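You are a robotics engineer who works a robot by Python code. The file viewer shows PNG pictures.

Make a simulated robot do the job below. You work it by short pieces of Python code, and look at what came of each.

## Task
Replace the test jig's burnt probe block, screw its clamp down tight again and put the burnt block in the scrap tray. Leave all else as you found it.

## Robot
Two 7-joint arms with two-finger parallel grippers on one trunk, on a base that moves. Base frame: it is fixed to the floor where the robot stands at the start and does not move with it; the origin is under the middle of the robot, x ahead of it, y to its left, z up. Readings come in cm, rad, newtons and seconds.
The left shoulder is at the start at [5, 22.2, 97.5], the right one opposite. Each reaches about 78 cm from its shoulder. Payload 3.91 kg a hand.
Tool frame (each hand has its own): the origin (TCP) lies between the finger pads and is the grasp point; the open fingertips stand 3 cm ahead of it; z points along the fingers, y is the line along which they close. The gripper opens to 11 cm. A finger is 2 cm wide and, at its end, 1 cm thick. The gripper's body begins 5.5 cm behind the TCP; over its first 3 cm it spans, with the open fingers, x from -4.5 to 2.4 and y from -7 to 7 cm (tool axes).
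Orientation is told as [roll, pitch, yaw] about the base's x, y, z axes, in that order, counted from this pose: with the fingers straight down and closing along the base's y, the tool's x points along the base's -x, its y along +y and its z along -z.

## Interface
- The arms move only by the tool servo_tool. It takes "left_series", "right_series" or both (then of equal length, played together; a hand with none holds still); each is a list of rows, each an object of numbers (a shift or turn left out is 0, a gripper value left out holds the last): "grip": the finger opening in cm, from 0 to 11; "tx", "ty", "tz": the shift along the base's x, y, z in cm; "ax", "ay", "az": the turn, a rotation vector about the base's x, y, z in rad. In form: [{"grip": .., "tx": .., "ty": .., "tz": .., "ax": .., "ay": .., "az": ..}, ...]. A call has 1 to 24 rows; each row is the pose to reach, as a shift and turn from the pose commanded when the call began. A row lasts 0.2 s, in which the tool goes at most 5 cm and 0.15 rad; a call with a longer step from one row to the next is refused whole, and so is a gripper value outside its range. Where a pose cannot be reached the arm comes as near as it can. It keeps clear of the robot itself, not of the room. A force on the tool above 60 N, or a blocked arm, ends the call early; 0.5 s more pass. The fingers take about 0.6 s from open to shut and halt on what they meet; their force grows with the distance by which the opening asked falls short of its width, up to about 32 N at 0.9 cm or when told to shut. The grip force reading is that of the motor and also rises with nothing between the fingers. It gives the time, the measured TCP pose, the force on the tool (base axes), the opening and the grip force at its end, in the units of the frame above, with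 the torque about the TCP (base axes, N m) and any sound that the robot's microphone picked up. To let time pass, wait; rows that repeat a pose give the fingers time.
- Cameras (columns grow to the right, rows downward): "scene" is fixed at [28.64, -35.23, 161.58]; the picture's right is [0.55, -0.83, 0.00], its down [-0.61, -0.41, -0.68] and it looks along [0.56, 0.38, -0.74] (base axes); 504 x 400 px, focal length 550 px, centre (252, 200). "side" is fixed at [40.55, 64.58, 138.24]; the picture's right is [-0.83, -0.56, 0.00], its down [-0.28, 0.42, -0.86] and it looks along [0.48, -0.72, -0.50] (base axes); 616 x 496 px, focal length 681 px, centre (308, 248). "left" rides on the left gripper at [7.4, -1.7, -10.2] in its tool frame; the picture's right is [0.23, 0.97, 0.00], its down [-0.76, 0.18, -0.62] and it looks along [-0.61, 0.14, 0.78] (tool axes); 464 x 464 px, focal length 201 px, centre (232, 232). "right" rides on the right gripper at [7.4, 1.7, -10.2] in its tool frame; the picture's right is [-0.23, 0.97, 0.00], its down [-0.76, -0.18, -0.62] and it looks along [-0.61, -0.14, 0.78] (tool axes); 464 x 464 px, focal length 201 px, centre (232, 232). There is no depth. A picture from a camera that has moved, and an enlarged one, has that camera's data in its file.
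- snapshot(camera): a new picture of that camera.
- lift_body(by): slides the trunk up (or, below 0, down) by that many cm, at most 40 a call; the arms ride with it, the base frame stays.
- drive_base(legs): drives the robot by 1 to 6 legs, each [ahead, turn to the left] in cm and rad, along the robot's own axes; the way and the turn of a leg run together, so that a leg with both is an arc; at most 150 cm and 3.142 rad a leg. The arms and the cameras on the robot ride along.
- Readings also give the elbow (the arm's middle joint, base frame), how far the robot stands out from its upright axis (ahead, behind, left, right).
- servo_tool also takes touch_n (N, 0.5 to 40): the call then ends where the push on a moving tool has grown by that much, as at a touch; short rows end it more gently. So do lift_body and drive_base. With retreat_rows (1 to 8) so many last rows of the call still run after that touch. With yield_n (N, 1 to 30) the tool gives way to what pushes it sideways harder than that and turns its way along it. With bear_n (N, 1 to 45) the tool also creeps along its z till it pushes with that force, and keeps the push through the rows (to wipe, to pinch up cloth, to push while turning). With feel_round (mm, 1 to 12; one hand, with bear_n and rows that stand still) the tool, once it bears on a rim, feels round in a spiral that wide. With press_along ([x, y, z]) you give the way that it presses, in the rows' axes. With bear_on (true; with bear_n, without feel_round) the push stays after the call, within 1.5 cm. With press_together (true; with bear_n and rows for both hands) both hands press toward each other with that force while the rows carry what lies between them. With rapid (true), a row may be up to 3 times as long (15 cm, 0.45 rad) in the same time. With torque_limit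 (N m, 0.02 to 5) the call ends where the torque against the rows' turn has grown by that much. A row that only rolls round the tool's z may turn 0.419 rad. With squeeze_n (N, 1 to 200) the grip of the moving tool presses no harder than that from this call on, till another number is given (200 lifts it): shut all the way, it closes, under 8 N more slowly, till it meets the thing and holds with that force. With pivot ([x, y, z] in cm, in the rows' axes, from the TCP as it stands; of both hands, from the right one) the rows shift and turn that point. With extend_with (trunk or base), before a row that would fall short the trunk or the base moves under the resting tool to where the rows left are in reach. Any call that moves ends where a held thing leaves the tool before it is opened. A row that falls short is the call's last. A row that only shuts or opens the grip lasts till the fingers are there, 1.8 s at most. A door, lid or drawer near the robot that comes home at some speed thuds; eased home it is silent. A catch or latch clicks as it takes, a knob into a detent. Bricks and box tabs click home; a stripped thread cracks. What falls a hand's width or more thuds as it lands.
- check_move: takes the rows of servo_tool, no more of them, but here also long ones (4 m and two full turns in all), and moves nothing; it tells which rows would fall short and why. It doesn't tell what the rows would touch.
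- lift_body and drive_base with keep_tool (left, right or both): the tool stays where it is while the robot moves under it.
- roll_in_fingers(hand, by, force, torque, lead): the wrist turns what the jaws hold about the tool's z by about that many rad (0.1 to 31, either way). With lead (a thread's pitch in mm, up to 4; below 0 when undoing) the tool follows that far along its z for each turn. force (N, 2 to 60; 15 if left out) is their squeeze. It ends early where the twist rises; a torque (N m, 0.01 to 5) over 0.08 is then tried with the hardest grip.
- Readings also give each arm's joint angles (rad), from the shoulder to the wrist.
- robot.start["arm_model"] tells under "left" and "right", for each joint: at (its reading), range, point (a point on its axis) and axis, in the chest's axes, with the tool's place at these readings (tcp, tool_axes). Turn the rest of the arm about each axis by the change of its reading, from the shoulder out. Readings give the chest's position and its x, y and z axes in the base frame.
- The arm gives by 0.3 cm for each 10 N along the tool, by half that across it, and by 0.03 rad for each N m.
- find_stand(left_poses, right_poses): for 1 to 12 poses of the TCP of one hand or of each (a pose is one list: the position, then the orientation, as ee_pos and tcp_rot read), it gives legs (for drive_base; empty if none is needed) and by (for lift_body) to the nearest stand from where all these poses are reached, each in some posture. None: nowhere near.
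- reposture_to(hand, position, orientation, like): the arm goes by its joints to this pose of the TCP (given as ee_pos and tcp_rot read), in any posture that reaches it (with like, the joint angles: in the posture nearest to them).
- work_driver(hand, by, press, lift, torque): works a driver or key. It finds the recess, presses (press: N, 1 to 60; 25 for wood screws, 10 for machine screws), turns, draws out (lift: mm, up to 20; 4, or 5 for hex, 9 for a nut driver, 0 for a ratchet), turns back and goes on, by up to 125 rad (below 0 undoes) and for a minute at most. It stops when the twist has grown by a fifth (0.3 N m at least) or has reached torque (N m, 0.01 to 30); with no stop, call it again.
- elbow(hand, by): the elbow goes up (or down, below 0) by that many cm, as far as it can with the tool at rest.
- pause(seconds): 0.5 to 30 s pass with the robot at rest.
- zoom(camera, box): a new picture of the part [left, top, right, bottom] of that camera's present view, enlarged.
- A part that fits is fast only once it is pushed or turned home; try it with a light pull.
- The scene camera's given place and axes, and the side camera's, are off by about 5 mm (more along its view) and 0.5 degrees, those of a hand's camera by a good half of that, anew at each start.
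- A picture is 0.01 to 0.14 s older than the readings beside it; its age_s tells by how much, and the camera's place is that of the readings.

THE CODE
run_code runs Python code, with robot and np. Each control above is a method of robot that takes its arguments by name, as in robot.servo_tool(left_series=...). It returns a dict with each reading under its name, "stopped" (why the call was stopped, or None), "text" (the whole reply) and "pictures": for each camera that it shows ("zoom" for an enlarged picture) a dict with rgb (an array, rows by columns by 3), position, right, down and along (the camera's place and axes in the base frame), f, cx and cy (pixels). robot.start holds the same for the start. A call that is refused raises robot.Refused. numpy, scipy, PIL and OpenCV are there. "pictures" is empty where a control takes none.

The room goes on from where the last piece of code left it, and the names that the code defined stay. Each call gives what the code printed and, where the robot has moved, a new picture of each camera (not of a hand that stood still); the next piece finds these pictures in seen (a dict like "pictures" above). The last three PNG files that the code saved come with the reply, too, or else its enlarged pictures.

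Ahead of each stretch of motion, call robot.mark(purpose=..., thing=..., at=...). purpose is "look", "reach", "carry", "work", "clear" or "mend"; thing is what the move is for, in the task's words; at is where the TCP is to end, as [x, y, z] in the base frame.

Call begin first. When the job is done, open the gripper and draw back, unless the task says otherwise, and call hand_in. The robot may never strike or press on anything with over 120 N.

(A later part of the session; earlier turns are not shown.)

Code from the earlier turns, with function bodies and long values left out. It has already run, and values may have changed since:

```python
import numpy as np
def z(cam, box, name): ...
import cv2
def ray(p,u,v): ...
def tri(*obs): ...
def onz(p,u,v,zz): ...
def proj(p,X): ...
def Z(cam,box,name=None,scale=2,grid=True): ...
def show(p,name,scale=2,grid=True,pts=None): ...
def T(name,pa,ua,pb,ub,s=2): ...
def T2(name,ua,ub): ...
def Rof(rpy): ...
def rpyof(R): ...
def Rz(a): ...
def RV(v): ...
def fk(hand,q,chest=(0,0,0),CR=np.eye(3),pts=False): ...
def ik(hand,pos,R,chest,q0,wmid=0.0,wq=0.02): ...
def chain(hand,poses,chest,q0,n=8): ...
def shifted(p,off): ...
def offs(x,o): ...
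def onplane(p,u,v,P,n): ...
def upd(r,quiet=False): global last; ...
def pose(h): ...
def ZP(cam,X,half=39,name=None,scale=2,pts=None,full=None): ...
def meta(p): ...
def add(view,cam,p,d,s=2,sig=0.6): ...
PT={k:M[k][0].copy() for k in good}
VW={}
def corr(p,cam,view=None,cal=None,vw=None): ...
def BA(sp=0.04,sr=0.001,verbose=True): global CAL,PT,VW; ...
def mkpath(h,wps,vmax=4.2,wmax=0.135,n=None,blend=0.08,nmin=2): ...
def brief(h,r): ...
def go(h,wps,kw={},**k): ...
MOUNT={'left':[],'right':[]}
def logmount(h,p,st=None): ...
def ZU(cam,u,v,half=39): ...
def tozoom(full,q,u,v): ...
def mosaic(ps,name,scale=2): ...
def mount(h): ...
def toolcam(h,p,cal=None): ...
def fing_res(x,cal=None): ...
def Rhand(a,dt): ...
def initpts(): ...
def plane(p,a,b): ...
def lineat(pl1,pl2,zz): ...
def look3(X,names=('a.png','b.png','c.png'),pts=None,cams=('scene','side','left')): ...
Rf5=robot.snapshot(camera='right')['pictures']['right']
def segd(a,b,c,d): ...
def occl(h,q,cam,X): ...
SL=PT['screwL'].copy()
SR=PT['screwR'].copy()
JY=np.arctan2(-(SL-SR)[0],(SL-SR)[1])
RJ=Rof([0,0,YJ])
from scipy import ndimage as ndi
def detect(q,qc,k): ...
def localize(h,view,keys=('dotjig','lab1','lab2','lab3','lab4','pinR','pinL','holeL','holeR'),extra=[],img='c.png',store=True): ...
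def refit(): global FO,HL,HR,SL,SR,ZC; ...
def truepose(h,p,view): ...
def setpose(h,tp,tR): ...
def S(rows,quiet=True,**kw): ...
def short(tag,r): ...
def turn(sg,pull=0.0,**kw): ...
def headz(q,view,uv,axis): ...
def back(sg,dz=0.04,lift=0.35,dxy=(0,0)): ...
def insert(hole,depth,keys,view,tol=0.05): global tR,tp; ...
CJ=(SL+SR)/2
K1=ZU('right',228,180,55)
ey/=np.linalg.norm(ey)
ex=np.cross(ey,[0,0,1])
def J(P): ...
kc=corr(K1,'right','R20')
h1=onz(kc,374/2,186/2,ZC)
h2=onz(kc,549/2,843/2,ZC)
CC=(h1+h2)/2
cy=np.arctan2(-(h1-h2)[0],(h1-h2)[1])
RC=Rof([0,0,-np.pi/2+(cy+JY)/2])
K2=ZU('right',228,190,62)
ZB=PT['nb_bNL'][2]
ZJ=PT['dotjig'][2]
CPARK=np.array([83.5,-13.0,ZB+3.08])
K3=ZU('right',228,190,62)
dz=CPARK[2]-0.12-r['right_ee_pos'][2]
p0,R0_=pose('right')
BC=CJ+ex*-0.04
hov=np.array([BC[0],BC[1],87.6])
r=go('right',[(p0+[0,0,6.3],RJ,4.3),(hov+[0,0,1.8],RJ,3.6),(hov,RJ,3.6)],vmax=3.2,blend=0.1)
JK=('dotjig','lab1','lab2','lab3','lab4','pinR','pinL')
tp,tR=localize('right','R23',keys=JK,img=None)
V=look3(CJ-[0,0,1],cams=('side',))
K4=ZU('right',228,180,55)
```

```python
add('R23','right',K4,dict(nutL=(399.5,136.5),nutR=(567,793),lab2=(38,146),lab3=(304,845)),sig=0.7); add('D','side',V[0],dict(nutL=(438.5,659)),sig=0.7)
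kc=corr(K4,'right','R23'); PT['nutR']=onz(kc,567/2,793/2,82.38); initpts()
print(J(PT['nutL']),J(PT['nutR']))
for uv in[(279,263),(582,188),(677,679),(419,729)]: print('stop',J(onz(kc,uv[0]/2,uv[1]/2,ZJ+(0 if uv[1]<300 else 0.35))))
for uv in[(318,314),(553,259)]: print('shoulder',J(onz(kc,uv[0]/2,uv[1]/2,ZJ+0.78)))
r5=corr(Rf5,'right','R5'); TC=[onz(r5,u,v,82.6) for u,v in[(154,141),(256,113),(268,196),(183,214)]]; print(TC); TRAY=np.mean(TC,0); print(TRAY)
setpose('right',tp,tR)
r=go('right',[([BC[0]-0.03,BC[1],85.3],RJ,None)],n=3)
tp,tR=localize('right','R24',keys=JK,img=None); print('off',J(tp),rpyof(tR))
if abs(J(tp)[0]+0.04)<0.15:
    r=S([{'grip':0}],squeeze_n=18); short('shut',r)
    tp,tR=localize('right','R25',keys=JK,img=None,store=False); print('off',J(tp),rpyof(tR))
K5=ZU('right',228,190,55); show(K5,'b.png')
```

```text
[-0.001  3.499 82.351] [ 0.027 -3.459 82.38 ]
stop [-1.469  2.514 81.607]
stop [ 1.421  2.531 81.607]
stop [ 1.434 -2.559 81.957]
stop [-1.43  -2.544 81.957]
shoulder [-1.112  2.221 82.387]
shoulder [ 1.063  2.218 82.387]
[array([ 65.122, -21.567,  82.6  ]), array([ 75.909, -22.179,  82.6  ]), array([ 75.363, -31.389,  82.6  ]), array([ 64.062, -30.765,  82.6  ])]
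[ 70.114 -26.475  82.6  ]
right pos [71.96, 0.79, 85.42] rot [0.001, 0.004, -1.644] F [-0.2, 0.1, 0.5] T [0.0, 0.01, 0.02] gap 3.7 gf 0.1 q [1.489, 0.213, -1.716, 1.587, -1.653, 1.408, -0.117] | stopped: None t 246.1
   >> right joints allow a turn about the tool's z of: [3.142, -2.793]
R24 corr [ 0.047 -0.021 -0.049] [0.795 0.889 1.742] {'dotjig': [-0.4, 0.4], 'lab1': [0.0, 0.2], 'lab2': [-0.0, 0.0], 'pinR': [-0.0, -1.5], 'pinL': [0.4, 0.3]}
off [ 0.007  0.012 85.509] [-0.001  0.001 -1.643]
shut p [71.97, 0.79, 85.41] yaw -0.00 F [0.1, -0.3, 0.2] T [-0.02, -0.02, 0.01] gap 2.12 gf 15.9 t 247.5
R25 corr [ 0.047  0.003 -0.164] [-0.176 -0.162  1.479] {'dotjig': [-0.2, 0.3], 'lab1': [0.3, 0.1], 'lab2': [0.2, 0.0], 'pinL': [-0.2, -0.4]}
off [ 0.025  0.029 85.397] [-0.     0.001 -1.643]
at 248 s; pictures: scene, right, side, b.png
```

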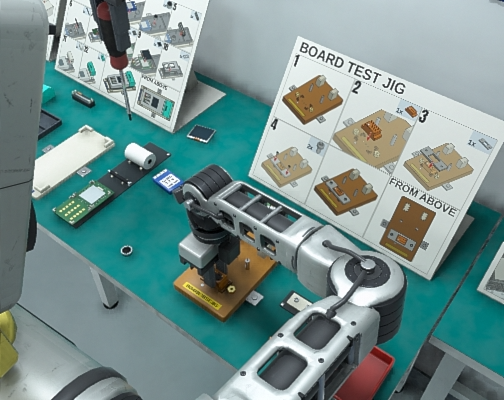

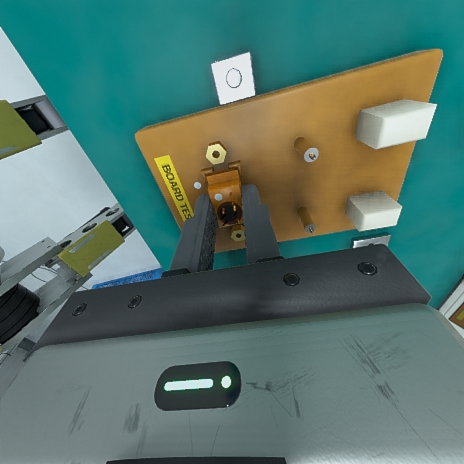

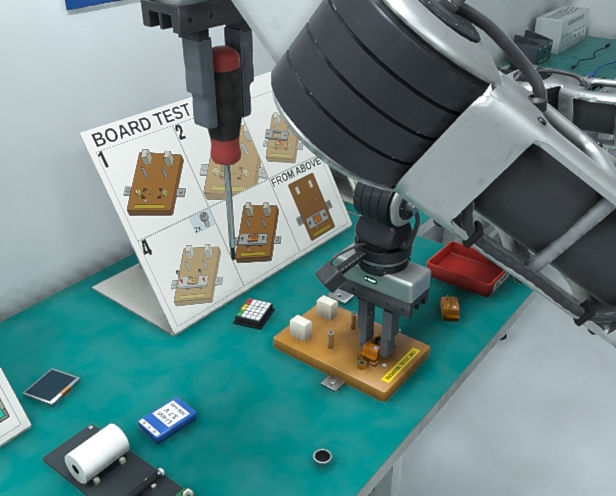

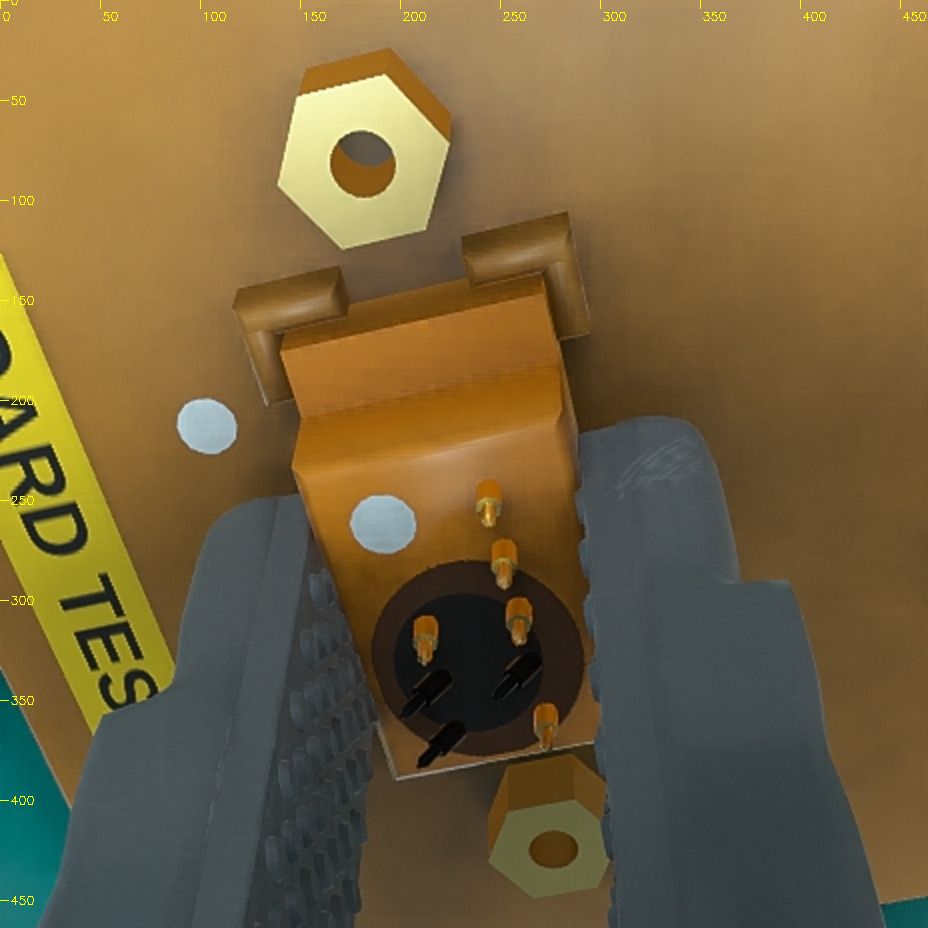

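```python
refit(); ZB=PT['nb_bNL'][2]; ZJ=PT['dotjig'][2]; CJ=(SL+SR)/2
BTMP=np.array([68.0,-8.7,ZB+3.79])
robot.mark(purpose='carry',thing='burnt probe block',at=BTMP.tolist())
setpose('right',tp,tR)
r=go('right',[(tp+[0,0,2.2],RJ,None),(BTMP+[0,0,3.7],RJ,None),(BTMP+[0,0,0.5],RJ,None)],vmax=2.0,blend=0.08)
dz=BTMP[2]-0.12-r['right_ee_pos'][2]
r=S([{'tz':dz*k/3} for k in(1,2,3)],touch_n=3); short('down',r)
BPUT=pose('right')
robot.mark(purpose='clear',thing='burnt probe block',at=(BTMP+[0,0,3]).tolist())
r=S([{'grip':3.5}]); short('open',r)
cs=[PT[k] for k in('nb_sFL','nb_sNL','nb_sFR','nb_sNR')]; NC=np.mean(cs,0); d=cs[0]+cs[1]-cs[2]-cs[3]; NY=np.arctan2(-d[0],d[1]); print(NC,NY)
RN=Rof([0,0,-np.pi/2+NY]); p0,R0_=pose('right'); hov=np.array([NC[0],NC[1],86.0])
robot.mark(purpose='reach',thing='new probe block',at=[NC[0],NC[1],83.8])
r=go('right',[(p0+[0,0,3.2],RJ,None),(hov+[0,0,1.0],RN,None),(hov,RN,None)],vmax=2.2,blend=0.1)
V=look3(CJ-[0,0,1.5],cams=('side',))
K6=ZU('right',228,185,45); show(K6,'b.png')
```

```text
code14:45: RuntimeWarning: invalid value encountered in sqrt
  r=s.fun[:2*len(OBS)].reshape(-1,2); cov=np.linalg.inv(s.jac.T@s.jac); sd=np.sqrt(np.diag(cov)); sc,sv,sP=unpack(sd)
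FO [ 0.066  0.03  -0.09   0.968  0.082] SL [72.269  4.38  83.391] SR [71.762 -2.593 83.405] HL [ 76.58  -12.724  81.141] HR [ 76.417 -15.113  81.141] clamp top 82.951 jig top 81.638 bench 80.125 block top 83.413
right pos [67.91, -8.61, 84.36] rot [-0.005, 0.0, -1.642] F [-0.6, 0.4, -0.3] T [0.01, -0.01, 0.02] gap 2.12 gf 15.4 q [1.475, 0.546, -1.752, 1.936, -1.728, 1.386, -0.091] | stopped: None t 250.0
   >> right joints allow a turn about the tool's z of: [3.142, -2.793]
right pos [67.9, -8.59, 83.87] rot [-0.004, 0.0, -1.644] F [-0.5, -0.1, 0.6] T [-0.01, -0.03, 0.02] gap 2.12 gf 15.5 q [1.464, 0.546, -1.759, 1.934, -1.74, 1.377, -0.089] | stopped: stopped in row 3 (right hand): the force on the tool changed by as much as was asked; the commanded pose now lies on the row's line, as far along as the tool got t 251.4
   >> right joints allow a turn about the tool's z of: [3.142, -2.793]
   >> stopped in row 3 (right hand): the force on the tool changed by as much as was asked; the commanded pose now lies on the row's line, as far along as the tool got
down p [67.9, -8.59, 83.87] yaw -0.00 F [-0.5, -0.1, 0.6] T [-0.01, -0.03, 0.02] gap 2.12 gf 15.5 t 251.4
open p [67.9, -8.59, 83.86] yaw -0.00 F [0.1, 0.4, -0.9] T [-0.03, 0.0, 0.01] gap 3.55 gf 0.1 t 251.9
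[ 68.462 -15.036  80.845] 0.4928272308102026
right pos [68.58, -15.02, 85.96] rot [0.003, 0.002, -1.076] F [-0.4, 0.1, 0.5] T [-0.02, -0.02, 0.0] gap 3.55 gf 0.0 q [1.518, 0.763, -1.749, 2.014, -1.7, 1.391, -0.801] | stopped: None t 254.2
   >> right joints allow a turn about the tool's z of: [3.84, -2.094]
at 254 s; pictures: scene, right, side, a.png, b.png
```

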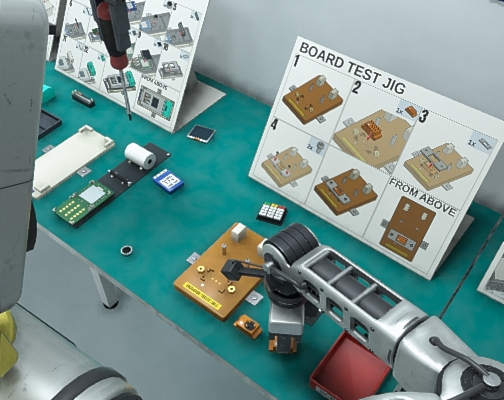

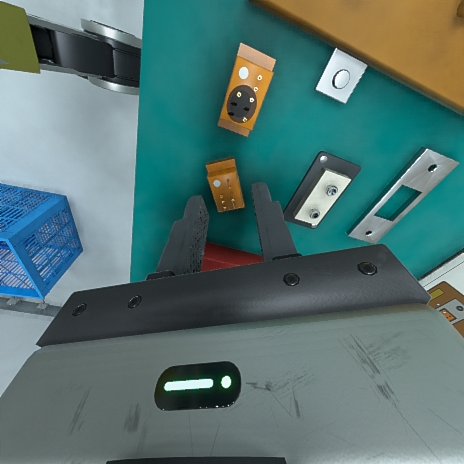

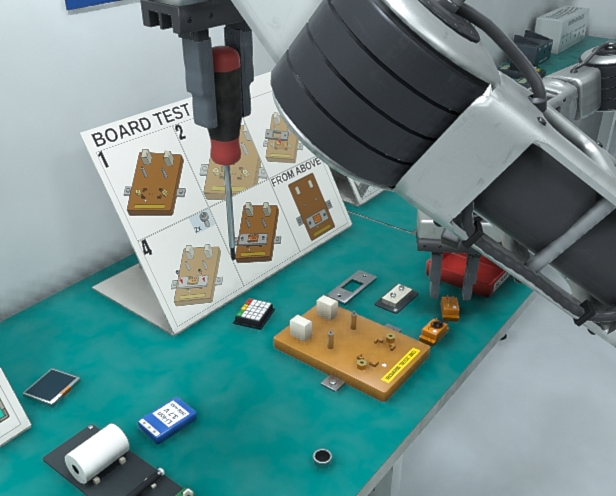

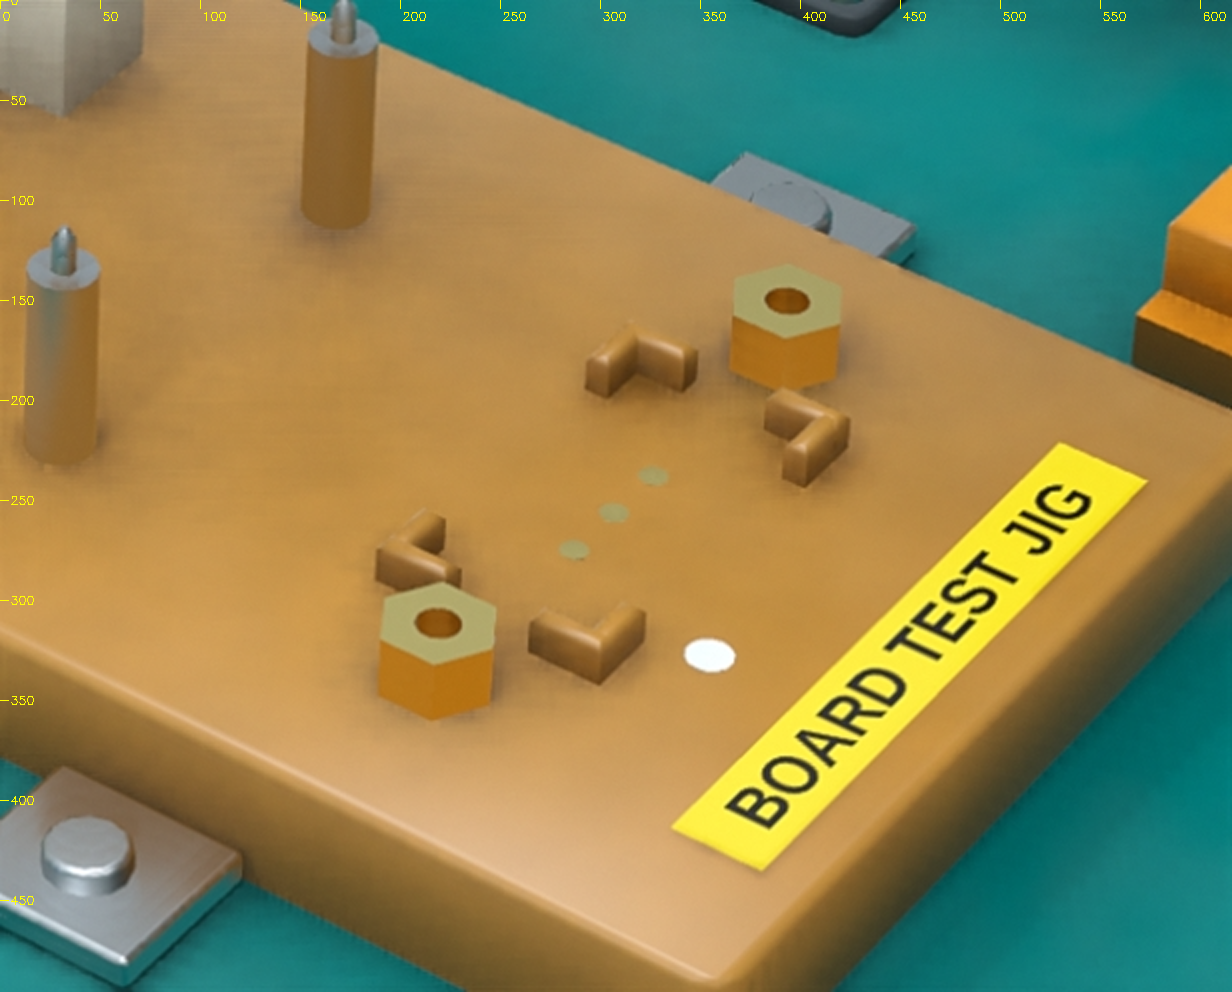

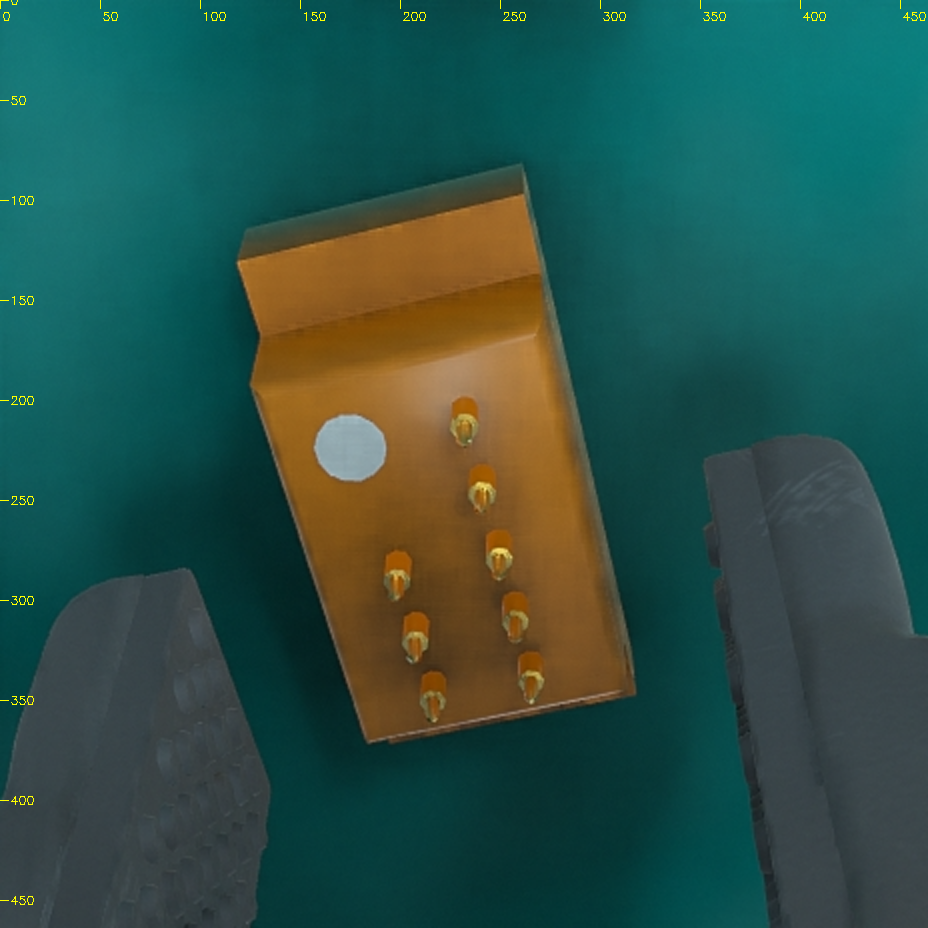

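```python
add('D','side',V[0],dict(nutR=(787,300.5),nutL=(438,623)),sig=0.7)
N1=Z('scene',[175,245,259,312],'a.png')
N2=ZU('right',340,80); N3=ZU('right',322,192,42); mosaic([N2,N3],'b.png',1.5)
ex_=[(K6,'nb_sNL',np.array([237/2,262/2])),(K6,'nb_sFL',np.array([525/2,194/2])),(K6,'nb_NR',np.array([367/2,743/2]))]
tp,tR=localize('right','R26',keys=('nb_dot',),extra=ex_,img=None)
BA(sp=0.07,sr=0.0015); refit()
print(np.array([m[0] for m in MOUNT['right']]))
```

```text
R26 corr [ 0.054  0.074 -0.08 ] [ 0.792 -0.361  0.82 ] {'nb_dot': [-0.1, -0.5], 'nb_sNL': [0.3, 0.3], 'nb_sFL': [-0.5, 0.1], 'nb_NR': [0.6, 0.0]}
rms 19.808380877277227 outliers [('R23', 'lab1', [-4.7, 17.7]), ('R23', 'nutR', [466.6, 2.6]), ('R23', 'lab2', [0.6, 9.3]), ('R23', 'lab3', [-3.4, -25.3])]
scene [ 0.018 -0.674  0.264] [7.626 2.772 0.754] sd [0.144 0.16  0.127] [1.614 1.462 1.179]
side [-0.102 -0.533 -0.328] [-2.004  3.886  0.526] sd [0.127 0.119 0.142] [1.148 1.297 1.254]
left [-0.029  0.192  0.342] [-3.675  8.486  0.966] sd [0.085 0.09  0.076] [2.541 2.191 1.747]
right [ 0.166  0.024 -0.028] [-0.926  2.981  1.436] sd [0.022 0.031 0.043] [1.197 0.978 1.077]
L1 [-0.     0.035 -0.019] [ 1.025  0.009 -0.269]
L2 [-0.002  0.052  0.047] [ 1.498 -0.368  0.345]
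L3 [-0.011  0.003 -0.023] [ 0.015  0.184 -0.395]
L4 [-0.058  0.01  -0.023] [0.08  0.93  0.057]
L5 [ 0.027 -0.027  0.041] [-0.331 -0.311 -0.123]
L6 [ 0.114  0.018 -0.021] [-0.095 -1.579  0.814]
R1 [0.018 0.04  0.045] [ 1.554 -0.825 -0.195]
R10 [-0.094  0.006 -0.075] [-0.781  1.101 -4.567]
R11 [ 0.017 -0.03  -0.066] [ 0.299  0.259 -1.859]
R12 [-0.028 -0.149 -0.08 ] [-0.67   0.353  0.011]
R13 [-0.091  0.089  0.008] [ 0.464  0.592 -0.314]
R15 [ 0.115 -0.023  0.006] [ 0.143 -0.624 -0.456]
R16 [-0.027 -0.019  0.01 ] [-0.135  0.146 -0.074]
R17 [ 0.035 -0.019  0.072] [-0.117 -0.102 -0.418]
R18 [ 0.01  -0.005  0.033] [-0.274  0.201 -0.239]
R2 [-0.001  0.098 -0.055] [0.441 1.517 0.288]
R20 [ 0.016 -0.049  0.023] [-1.151  0.109  0.053]
R21 [ 0.023 -0.113  0.026] [-1.271  0.169  1.248]
R23 [-2.55   2.542 -0.567] [-155.835 -152.418   14.317]
R24 [ 0.052 -0.     0.027] [0.384 0.64  0.766]
R26 [ 0.053  0.067 -0.071] [ 0.58  -0.283  0.38 ]
R3 [-0.023 -0.035  0.058] [0.042 0.592 0.689]
R4 [-0.013  0.011  0.02 ] [ 0.584 -0.459  0.244]
R5 [0.012 0.05  0.07 ] [0.866 0.046 0.381]
R6 [-0.066 -0.116  0.106] [ 0.223 -0.062 -1.654]
R7 [ 0.041 -0.122 -0.037] [1.474 0.31  0.613]
R8 [ 0.038  0.025 -0.017] [ 0.308  0.088 -3.344]
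R9 [-0.011 -0.029  0.016] [ 0.949 -0.377  3.21 ]
screwL [72.274  4.362 83.411] [0.025 0.027 0.056]
screwR [71.765 -2.608 83.416] [0.023 0.025 0.055]
holeL [ 76.578 -12.731  81.127] [0.022 0.024 0.052]
holeR [ 76.413 -15.118  81.126] [0.023 0.026 0.052]
dotjig [70.026  2.423 81.654] [0.021 0.023 0.05 ]
nb_dot [ 67.54  -14.403  81.843] [0.025 0.026 0.053]
nb_bNL [ 66.421 -13.641  80.127] [0.033 0.036 0.062]
d_hole [ 90.526 -12.092  83.154] [0.035 0.033 0.056]
d_tip [ 87.309 -30.822  80.585] [0.059 0.066 0.085]
FO [ 0.066  0.027 -0.082  0.969  0.082] SL [72.274  4.362 83.411] SR [71.765 -2.608 83.416] HL [ 76.578 -12.731  81.127] HR [ 76.413 -15.118  81.126] clamp top 82.966 jig top 81.654 bench 80.127 block top 83.431
[[  7.31    1.74  -10.017]
 [  7.367   1.75  -10.099]
 [  7.377   1.643 -10.136]
 [  7.492   1.681 -10.078]
 [  7.298   1.91   -9.968]
 [  7.531   1.801 -10.047]
 [  7.504   1.717  -9.885]
 [  7.455   1.528 -10.194]
 [  7.279   1.756 -10.165]
 [  7.55    1.737 -10.2  ]
 [  7.355   1.695 -10.257]
 [  7.404   1.706 -10.31 ]
 [  7.22    1.865 -10.184]
 [  7.359   1.831 -10.112]
 [  7.359   1.831 -10.112]
 [  7.509   1.715 -10.191]
 [  7.509   1.715 -10.191]
 [  7.42    1.801 -10.144]
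 [  7.387   1.834 -10.135]
 [  7.363   1.7   -10.25 ]
 [  7.507   1.724 -10.316]
 [  7.497   1.786 -10.068]
 [  7.487   1.757 -10.238]
 [  7.498   1.75  -10.278]
 [  7.381   1.741 -10.35 ]]
at 254 s; pictures: a.png, b.png
```

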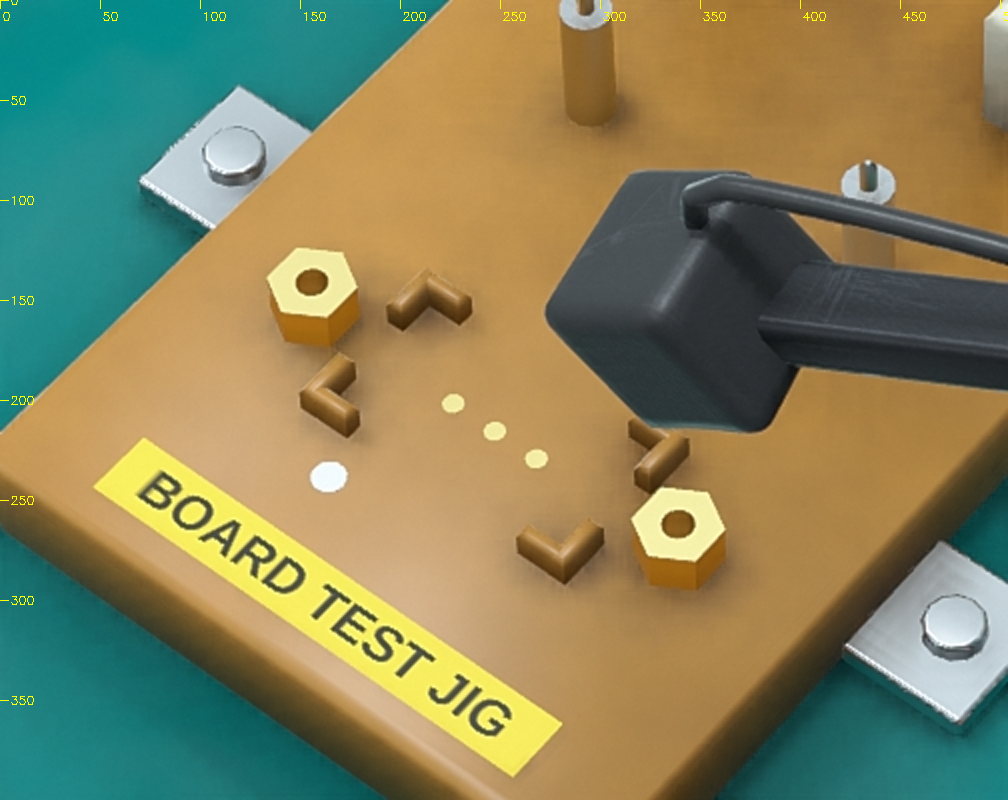

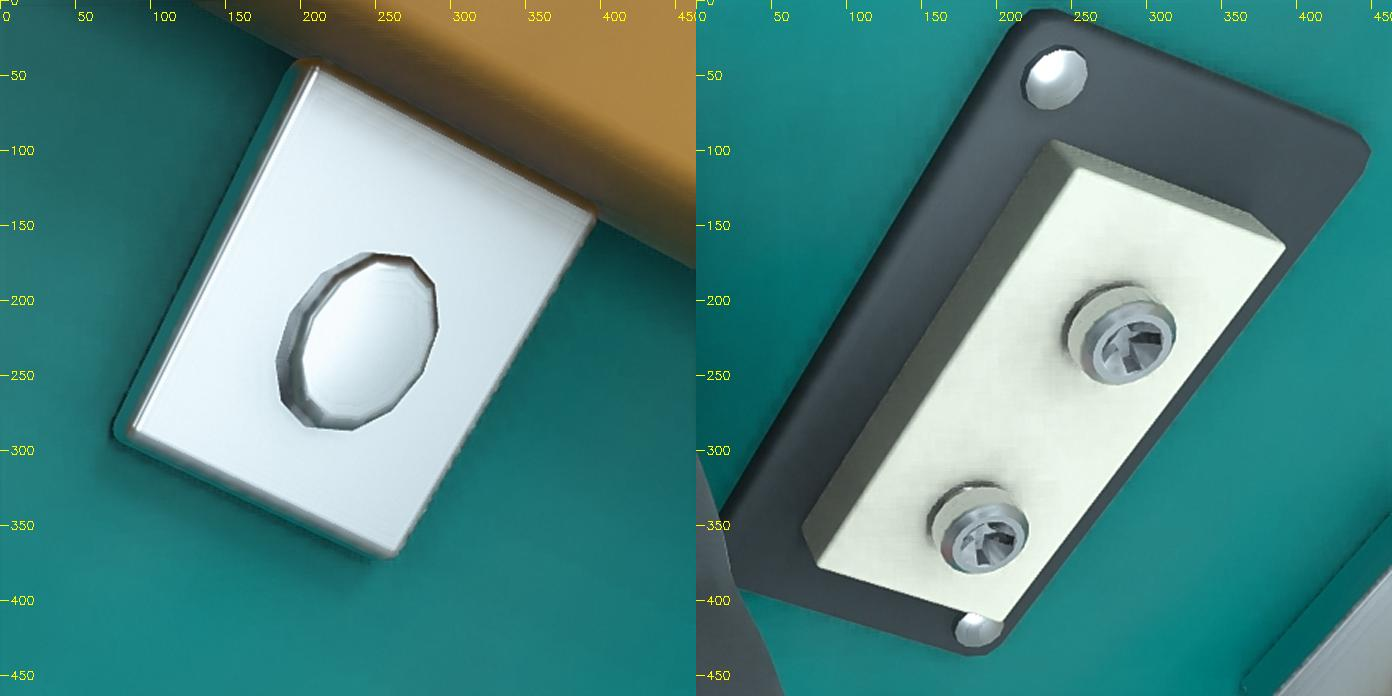

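```python
add('S','scene',N1,dict(nutL=(312,282),nutR=(678.5,523.5),padC=(494.5,431)),sig=0.6); add('D','side',V[0],dict(padC=(613.5,513)),sig=0.7)
add('R26','right',N3,{k:(u-696,v) for k,(u,v) in dict(h_NL=(1078,167),h_FL=(1287,246),h_NR=(816,567),h_FR=(1001,622)).items()},s=1.5,sig=1.0)
add('R26','right',N2,dict(boltR=(369,340)),s=1.5,sig=1.2)
VW['R23']=np.zeros(6); del PT['nutR'],PT['nutL']; initpts()
BA(sp=0.07,sr=0.0015,verbose=False); refit(); print(VW['R23'],VW['R26'])
ZB=PT['nb_bNL'][2]; ZJ=PT['dotjig'][2]; NL,NR=PT['nutL'].copy(),PT['nutR'].copy(); CJ=(NL+NR)/2
ey=(NL-NR); ey[2]=0; ey/=np.linalg.norm(ey); ex=np.cross(ey,[0,0,1]); JY=np.arctan2(-ey[0],ey[1]); YJ=-np.pi/2+JY; RJ=Rof([0,0,YJ])
print(JY,[J(PT[k]) for k in('nutL','nutR','screwL','screwR','padC','lab1','lab4')])
cs=[PT[k] for k in('nb_sFL','nb_sNL','nb_sFR','nb_sNR')]; NC=np.mean(cs,0); d=cs[0]+cs[1]-cs[2]-cs[3]; NY=np.arctan2(-d[0],d[1]); print(NC,NY)
n3=corr(N3,'right','R26'); print('heads',onz(n3,(1132-696)/1.5,345/1.5,HL[2]+0.63)-HL,onz(n3,(988-696)/1.5,541/1.5,HL[2]+0.63)-HR)
tp,tR=truepose('right',K6,'R26'); print(tp-NC,rpyof(tR))
if np.abs(VW['R23'][:3]).max()<0.3:
    setpose('right',tp,tR); RN=Rof([0,0,-np.pi/2+NY])
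    r=go('right',[([NC[0],NC[1],ZB+3.72],RN,None)],n=3)
    tp,tR=localize('right','R27',keys=('nb_dot',),img=None,store=False); print(tR.T@(NC-tp))
    if abs((tR.T@(NC-tp))[1])<0.25:
        r=S([{'grip':0}],squeeze_n=20); short('shut',r)
    K7=ZU('right',228,190,55); show(K7,'b.png')
```

```text
FO [ 0.065  0.032 -0.093  0.969  0.082] SL [72.267  4.379 83.387] SR [71.76  -2.596 83.403] HL [ 76.579 -12.728  81.137] HR [ 76.415 -15.118  81.137] clamp top 82.948 jig top 81.634 bench 80.124 block top 83.410
[-0.015  0.024 -0.05   0.    -0.    -0.   ] [ 0.056  0.036 -0.162  0.    -0.     0.   ]
-0.06884706938056338 [array([ 0.   ,  3.495, 82.387]), array([ 0.   , -3.495, 82.391]), array([ 0.001,  3.485, 83.387]), array([-0.025, -3.508, 83.403]), array([-0.003,  0.003, 81.627]), array([-4.36 ,  4.003, 81.655]), array([-4.359, -4.011, 81.653])]
[ 68.457 -15.043  80.845] 0.49302126349099756
heads [-0.02   0.006  0.63 ] [-0.036  0.012  0.63 ]
[0.191 0.066 5.261] [ 0.002 -0.001 -1.076]
right pos [68.49, -15.1, 83.77] rot [0.003, 0.002, -1.078] F [-0.4, -1.2, -0.7] T [-0.01, -0.01, -0.02] gap 3.55 gf 0.2 q [1.473, 0.759, -1.773, 2.0, -1.752, 1.353, -0.798] | stopped: None t 255.2
   >> right joints allow a turn about the tool's z of: [3.84, -2.094]
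R27 corr [ 0.001 -0.047  0.025] [-0.438 -0.025 -0.019] {'nb_dot': [-0.0, 0.1]}
[0.01  0.012 3.06 ]
shut p [68.47, -15.09, 83.77] yaw 0.56 F [-0.5, -0.4, -0.6] T [-0.03, -0.01, 0.01] gap 2.15 gf 19.0 t 256.5
at 257 s; pictures: scene, right, side, b.png
```

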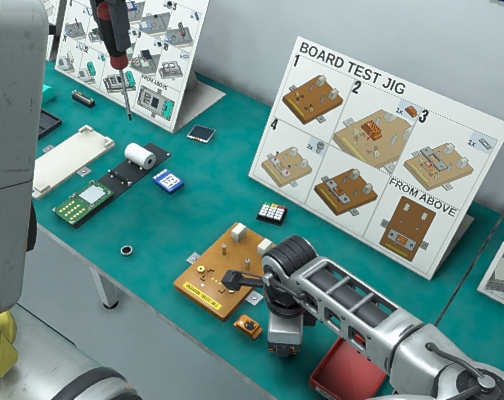

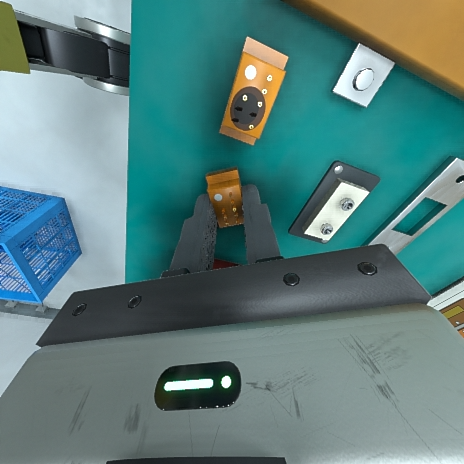

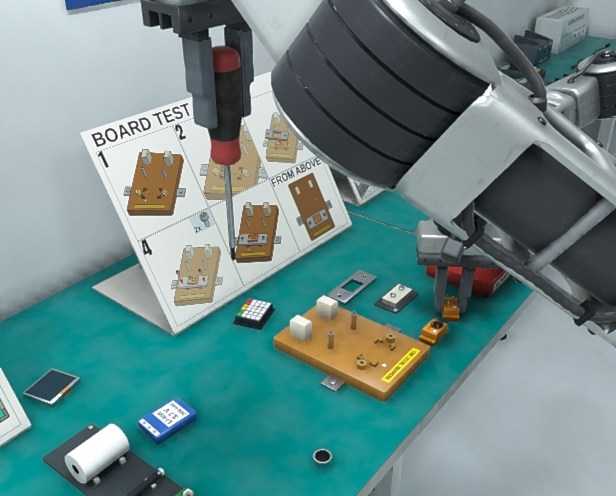

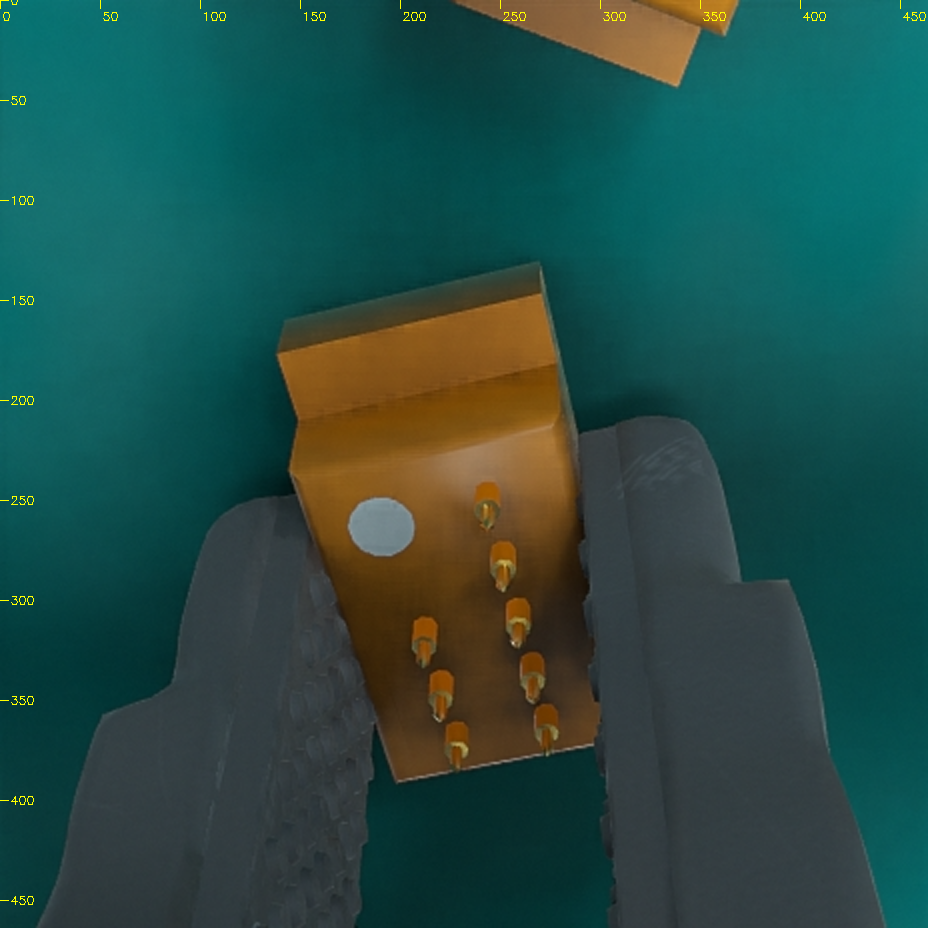

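```python
def detect_nut(q,qc,k):
    im=cv2.GaussianBlur(q['rgb'].astype(np.float32),(0,0),0.8); uv=proj(qc,PT[k]); R_,G_,B_=im[...,0],im[...,1],im[...,2]
    ring=np.array([proj(qc,PT[k]+0.255*np.array([np.cos(t),np.sin(t),0])) for t in np.linspace(0,6.283,24,endpoint=False)],np.float32); area=cv2.contourArea(ring)
    m=(G_>0.86*R_)&(B_<0.8*G_)&(R_>0.8*G_); hole=ndi.binary_fill_holes(m)&~m; hole=ndi.binary_fill_holes(ndi.binary_closing(hole,iterations=2)); best=None
    for c in cv2.findContours(hole.astype(np.uint8),cv2.RETR_EXTERNAL,cv2.CHAIN_APPROX_NONE)[0]:
        if len(c)<20: continue
        (x,y),(a,b),_=cv2.fitEllipse(c); d=np.hypot(x-uv[0],y-uv[1])
        if 0.75<np.pi*(a+1)*(b+1)/4/area<1.3 and d<45 and(best is None or d<best[0]): best=(d,np.array([x+.5,y+.5]))
    return None if best is None else best[1]
_det=detect
def detect(q,qc,k): return detect_nut(q,qc,k) if k.startswith('nut') else _det(q,qc,k)
JN=JK+('nutL','nutR')
BOT=np.array([0.01,0.0,3.76]); seat=np.array([CJ[0],CJ[1],ZJ]); hov=seat+[0,0,0.75]-RJ@BOT
robot.mark(purpose='carry',thing='new probe block',at=(seat-RJ@BOT).tolist())
setpose('right',tp,tR)
r=go('right',[(tp+[0,0,4.0],tR,None),(hov+[0,0,2.0],RJ,None),(hov,RJ,None)],vmax=2.4,blend=0.08)
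tp,tR=localize('right','R28',keys=JN); print('bottom',J(tp+tR@BOT)-[0,0,ZJ],rpyof(tR)-[0,0,YJ])
V=look3(CJ,cams=('side',))
K8=ZU('right',228,190,55); show(K8,'b.png')
```

```text
right pos [71.94, 0.88, 85.99] rot [-0.003, -0.002, -1.638] F [-0.2, 0.3, 0.4] T [0.0, 0.01, -0.02] gap 2.14 gf 18.0 q [1.503, 0.213, -1.712, 1.59, -1.639, 1.419, -0.12] | stopped: None t 259.4
   >> right joints allow a turn about the tool's z of: [3.142, -2.793]
R28 corr [-0.085 -0.019 -0.079] [-0.196  0.812  0.539] {'dotjig': [-0.3, 0.5], 'lab1': [0.1, 0.1], 'lab2': [0.1, 0.2], 'pinR': [-0.2, -0.2], 'pinL': [-0.3, 0.2], 'nutL': [0.1, -1.3], 'nutR': [0.5, 0.2]}
bottom [-0.073 -0.004  0.655] [-0.004 -0.002  0.002]
at 259 s; pictures: scene, right, side, c.png, a.png, b.png
```

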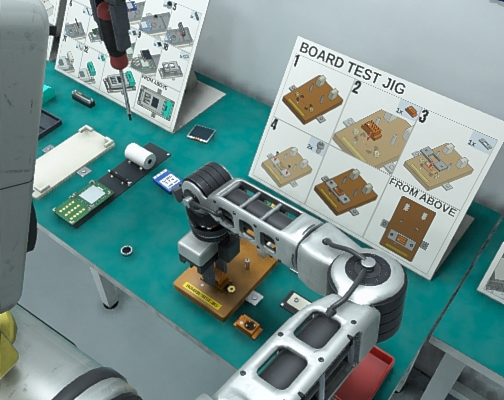

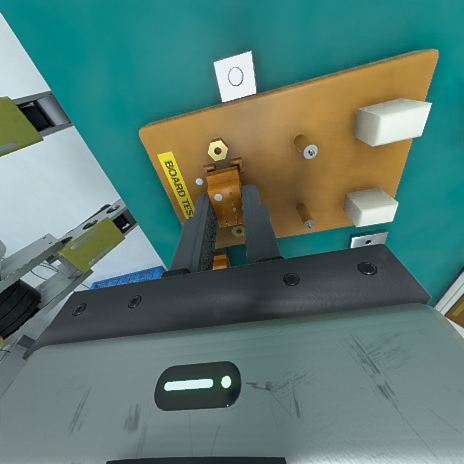

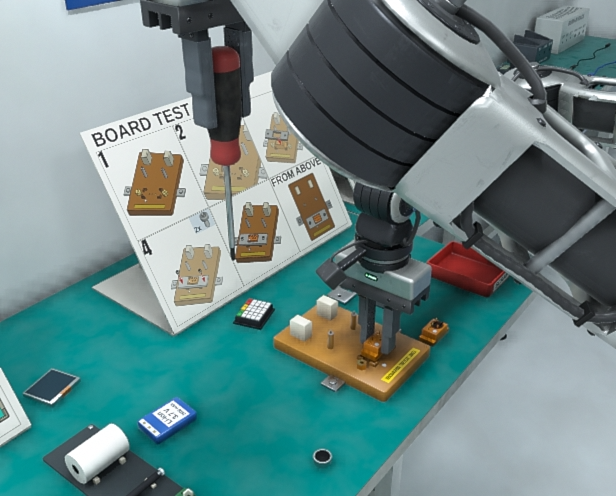

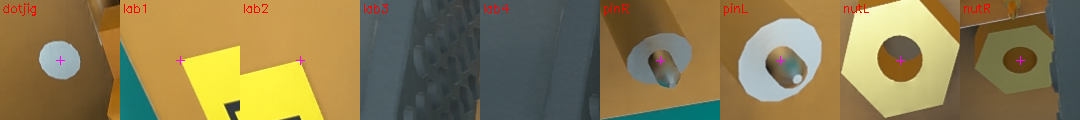

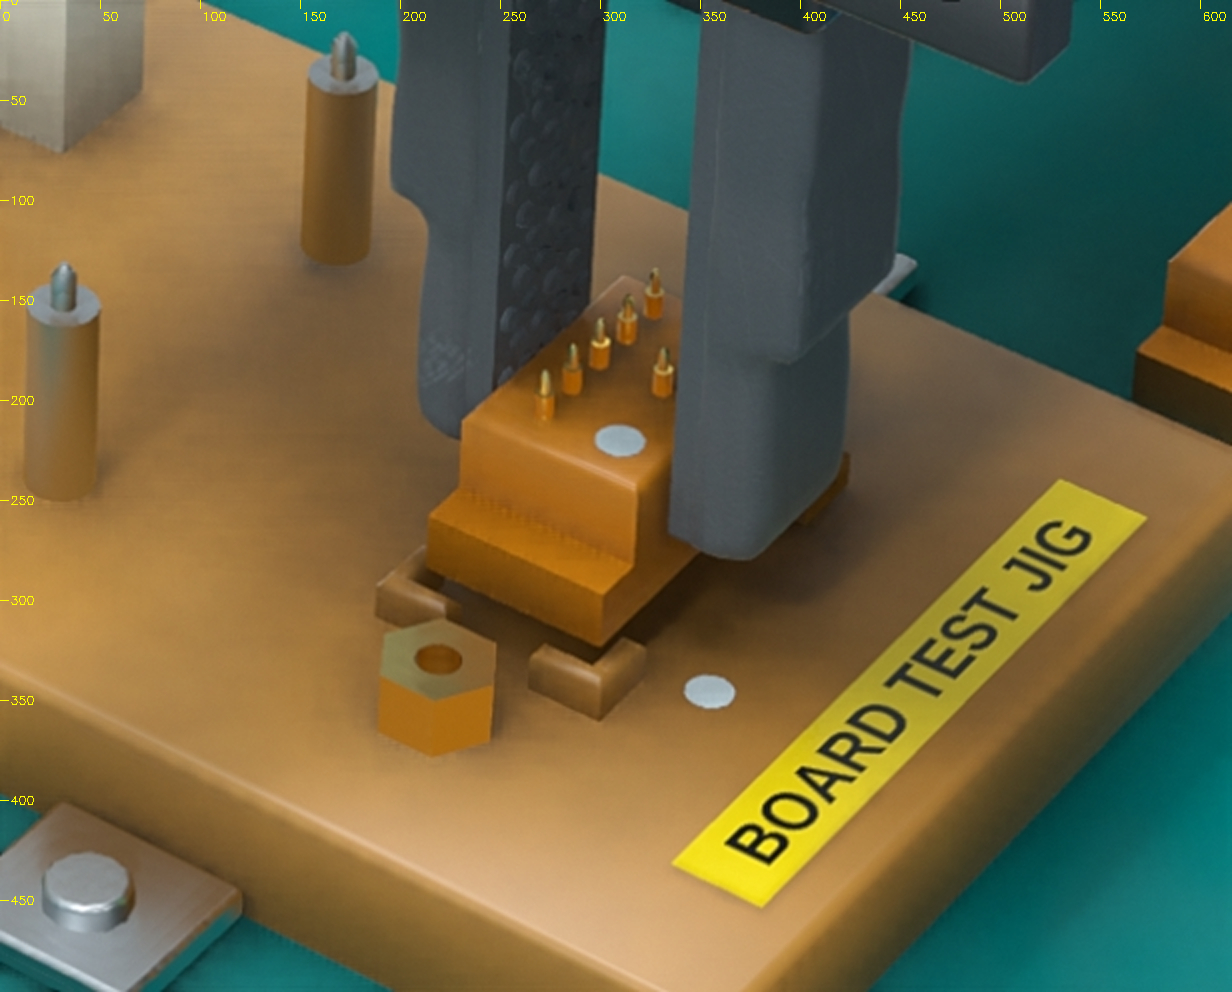

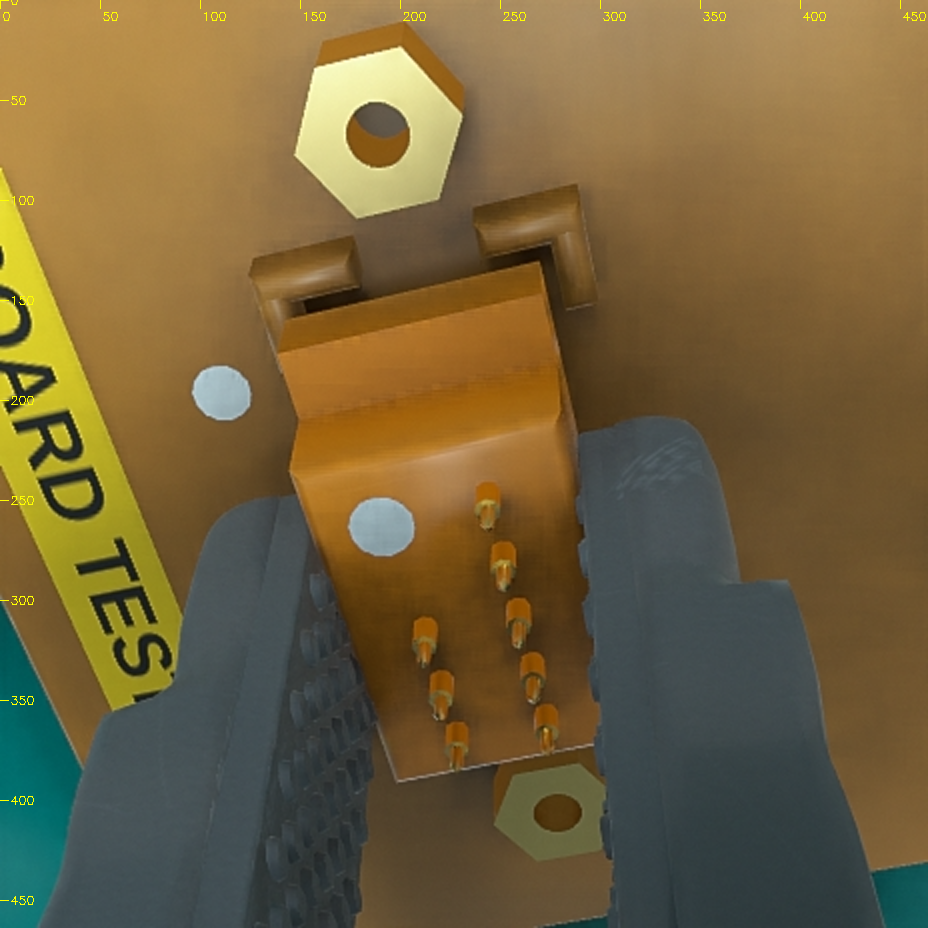

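```python
d=seat-(tp+tR@BOT); print(d)
r=S([{'tx':d[0],'ty':d[1],'tz':-x} for x in(0.15,0.3,0.45,0.6,0.78)],touch_n=6); short('down',r)
tp,tR=localize('right','R29',keys=JN,img=None,store=False); print('bottom',J(tp+tR@BOT)-[0,0,ZJ],rpyof(tR)-[0,0,YJ])
V=look3(CJ,cams=('side',))
K8=ZU('right',228,190,55); show(K8,'b.png')
```

```text
[ 0.073 -0.001 -0.655]
down p [72.04, 0.67, 85.41] yaw 0.00 F [-1.0, -0.2, 4.6] T [0.06, 0.0, 0.0] gap 2.14 gf 18.7 t 260.7
R29 corr [ 0.001 -0.113 -0.013] [-0.366  0.217  0.259] {'dotjig': [-0.2, 0.3], 'lab1': [0.0, 0.0], 'lab2': [-0.1, 0.4], 'pinR': [-0.2, -0.3], 'pinL': [-0.0, 0.6], 'nutL': [0.1, -1.3], 'nutR': [0.5, 0.2]}
bottom [ 0.013 -0.016  0.069] [-0.003 -0.001  0.003]
at 261 s; pictures: scene, right, side, a.png, b.png
```

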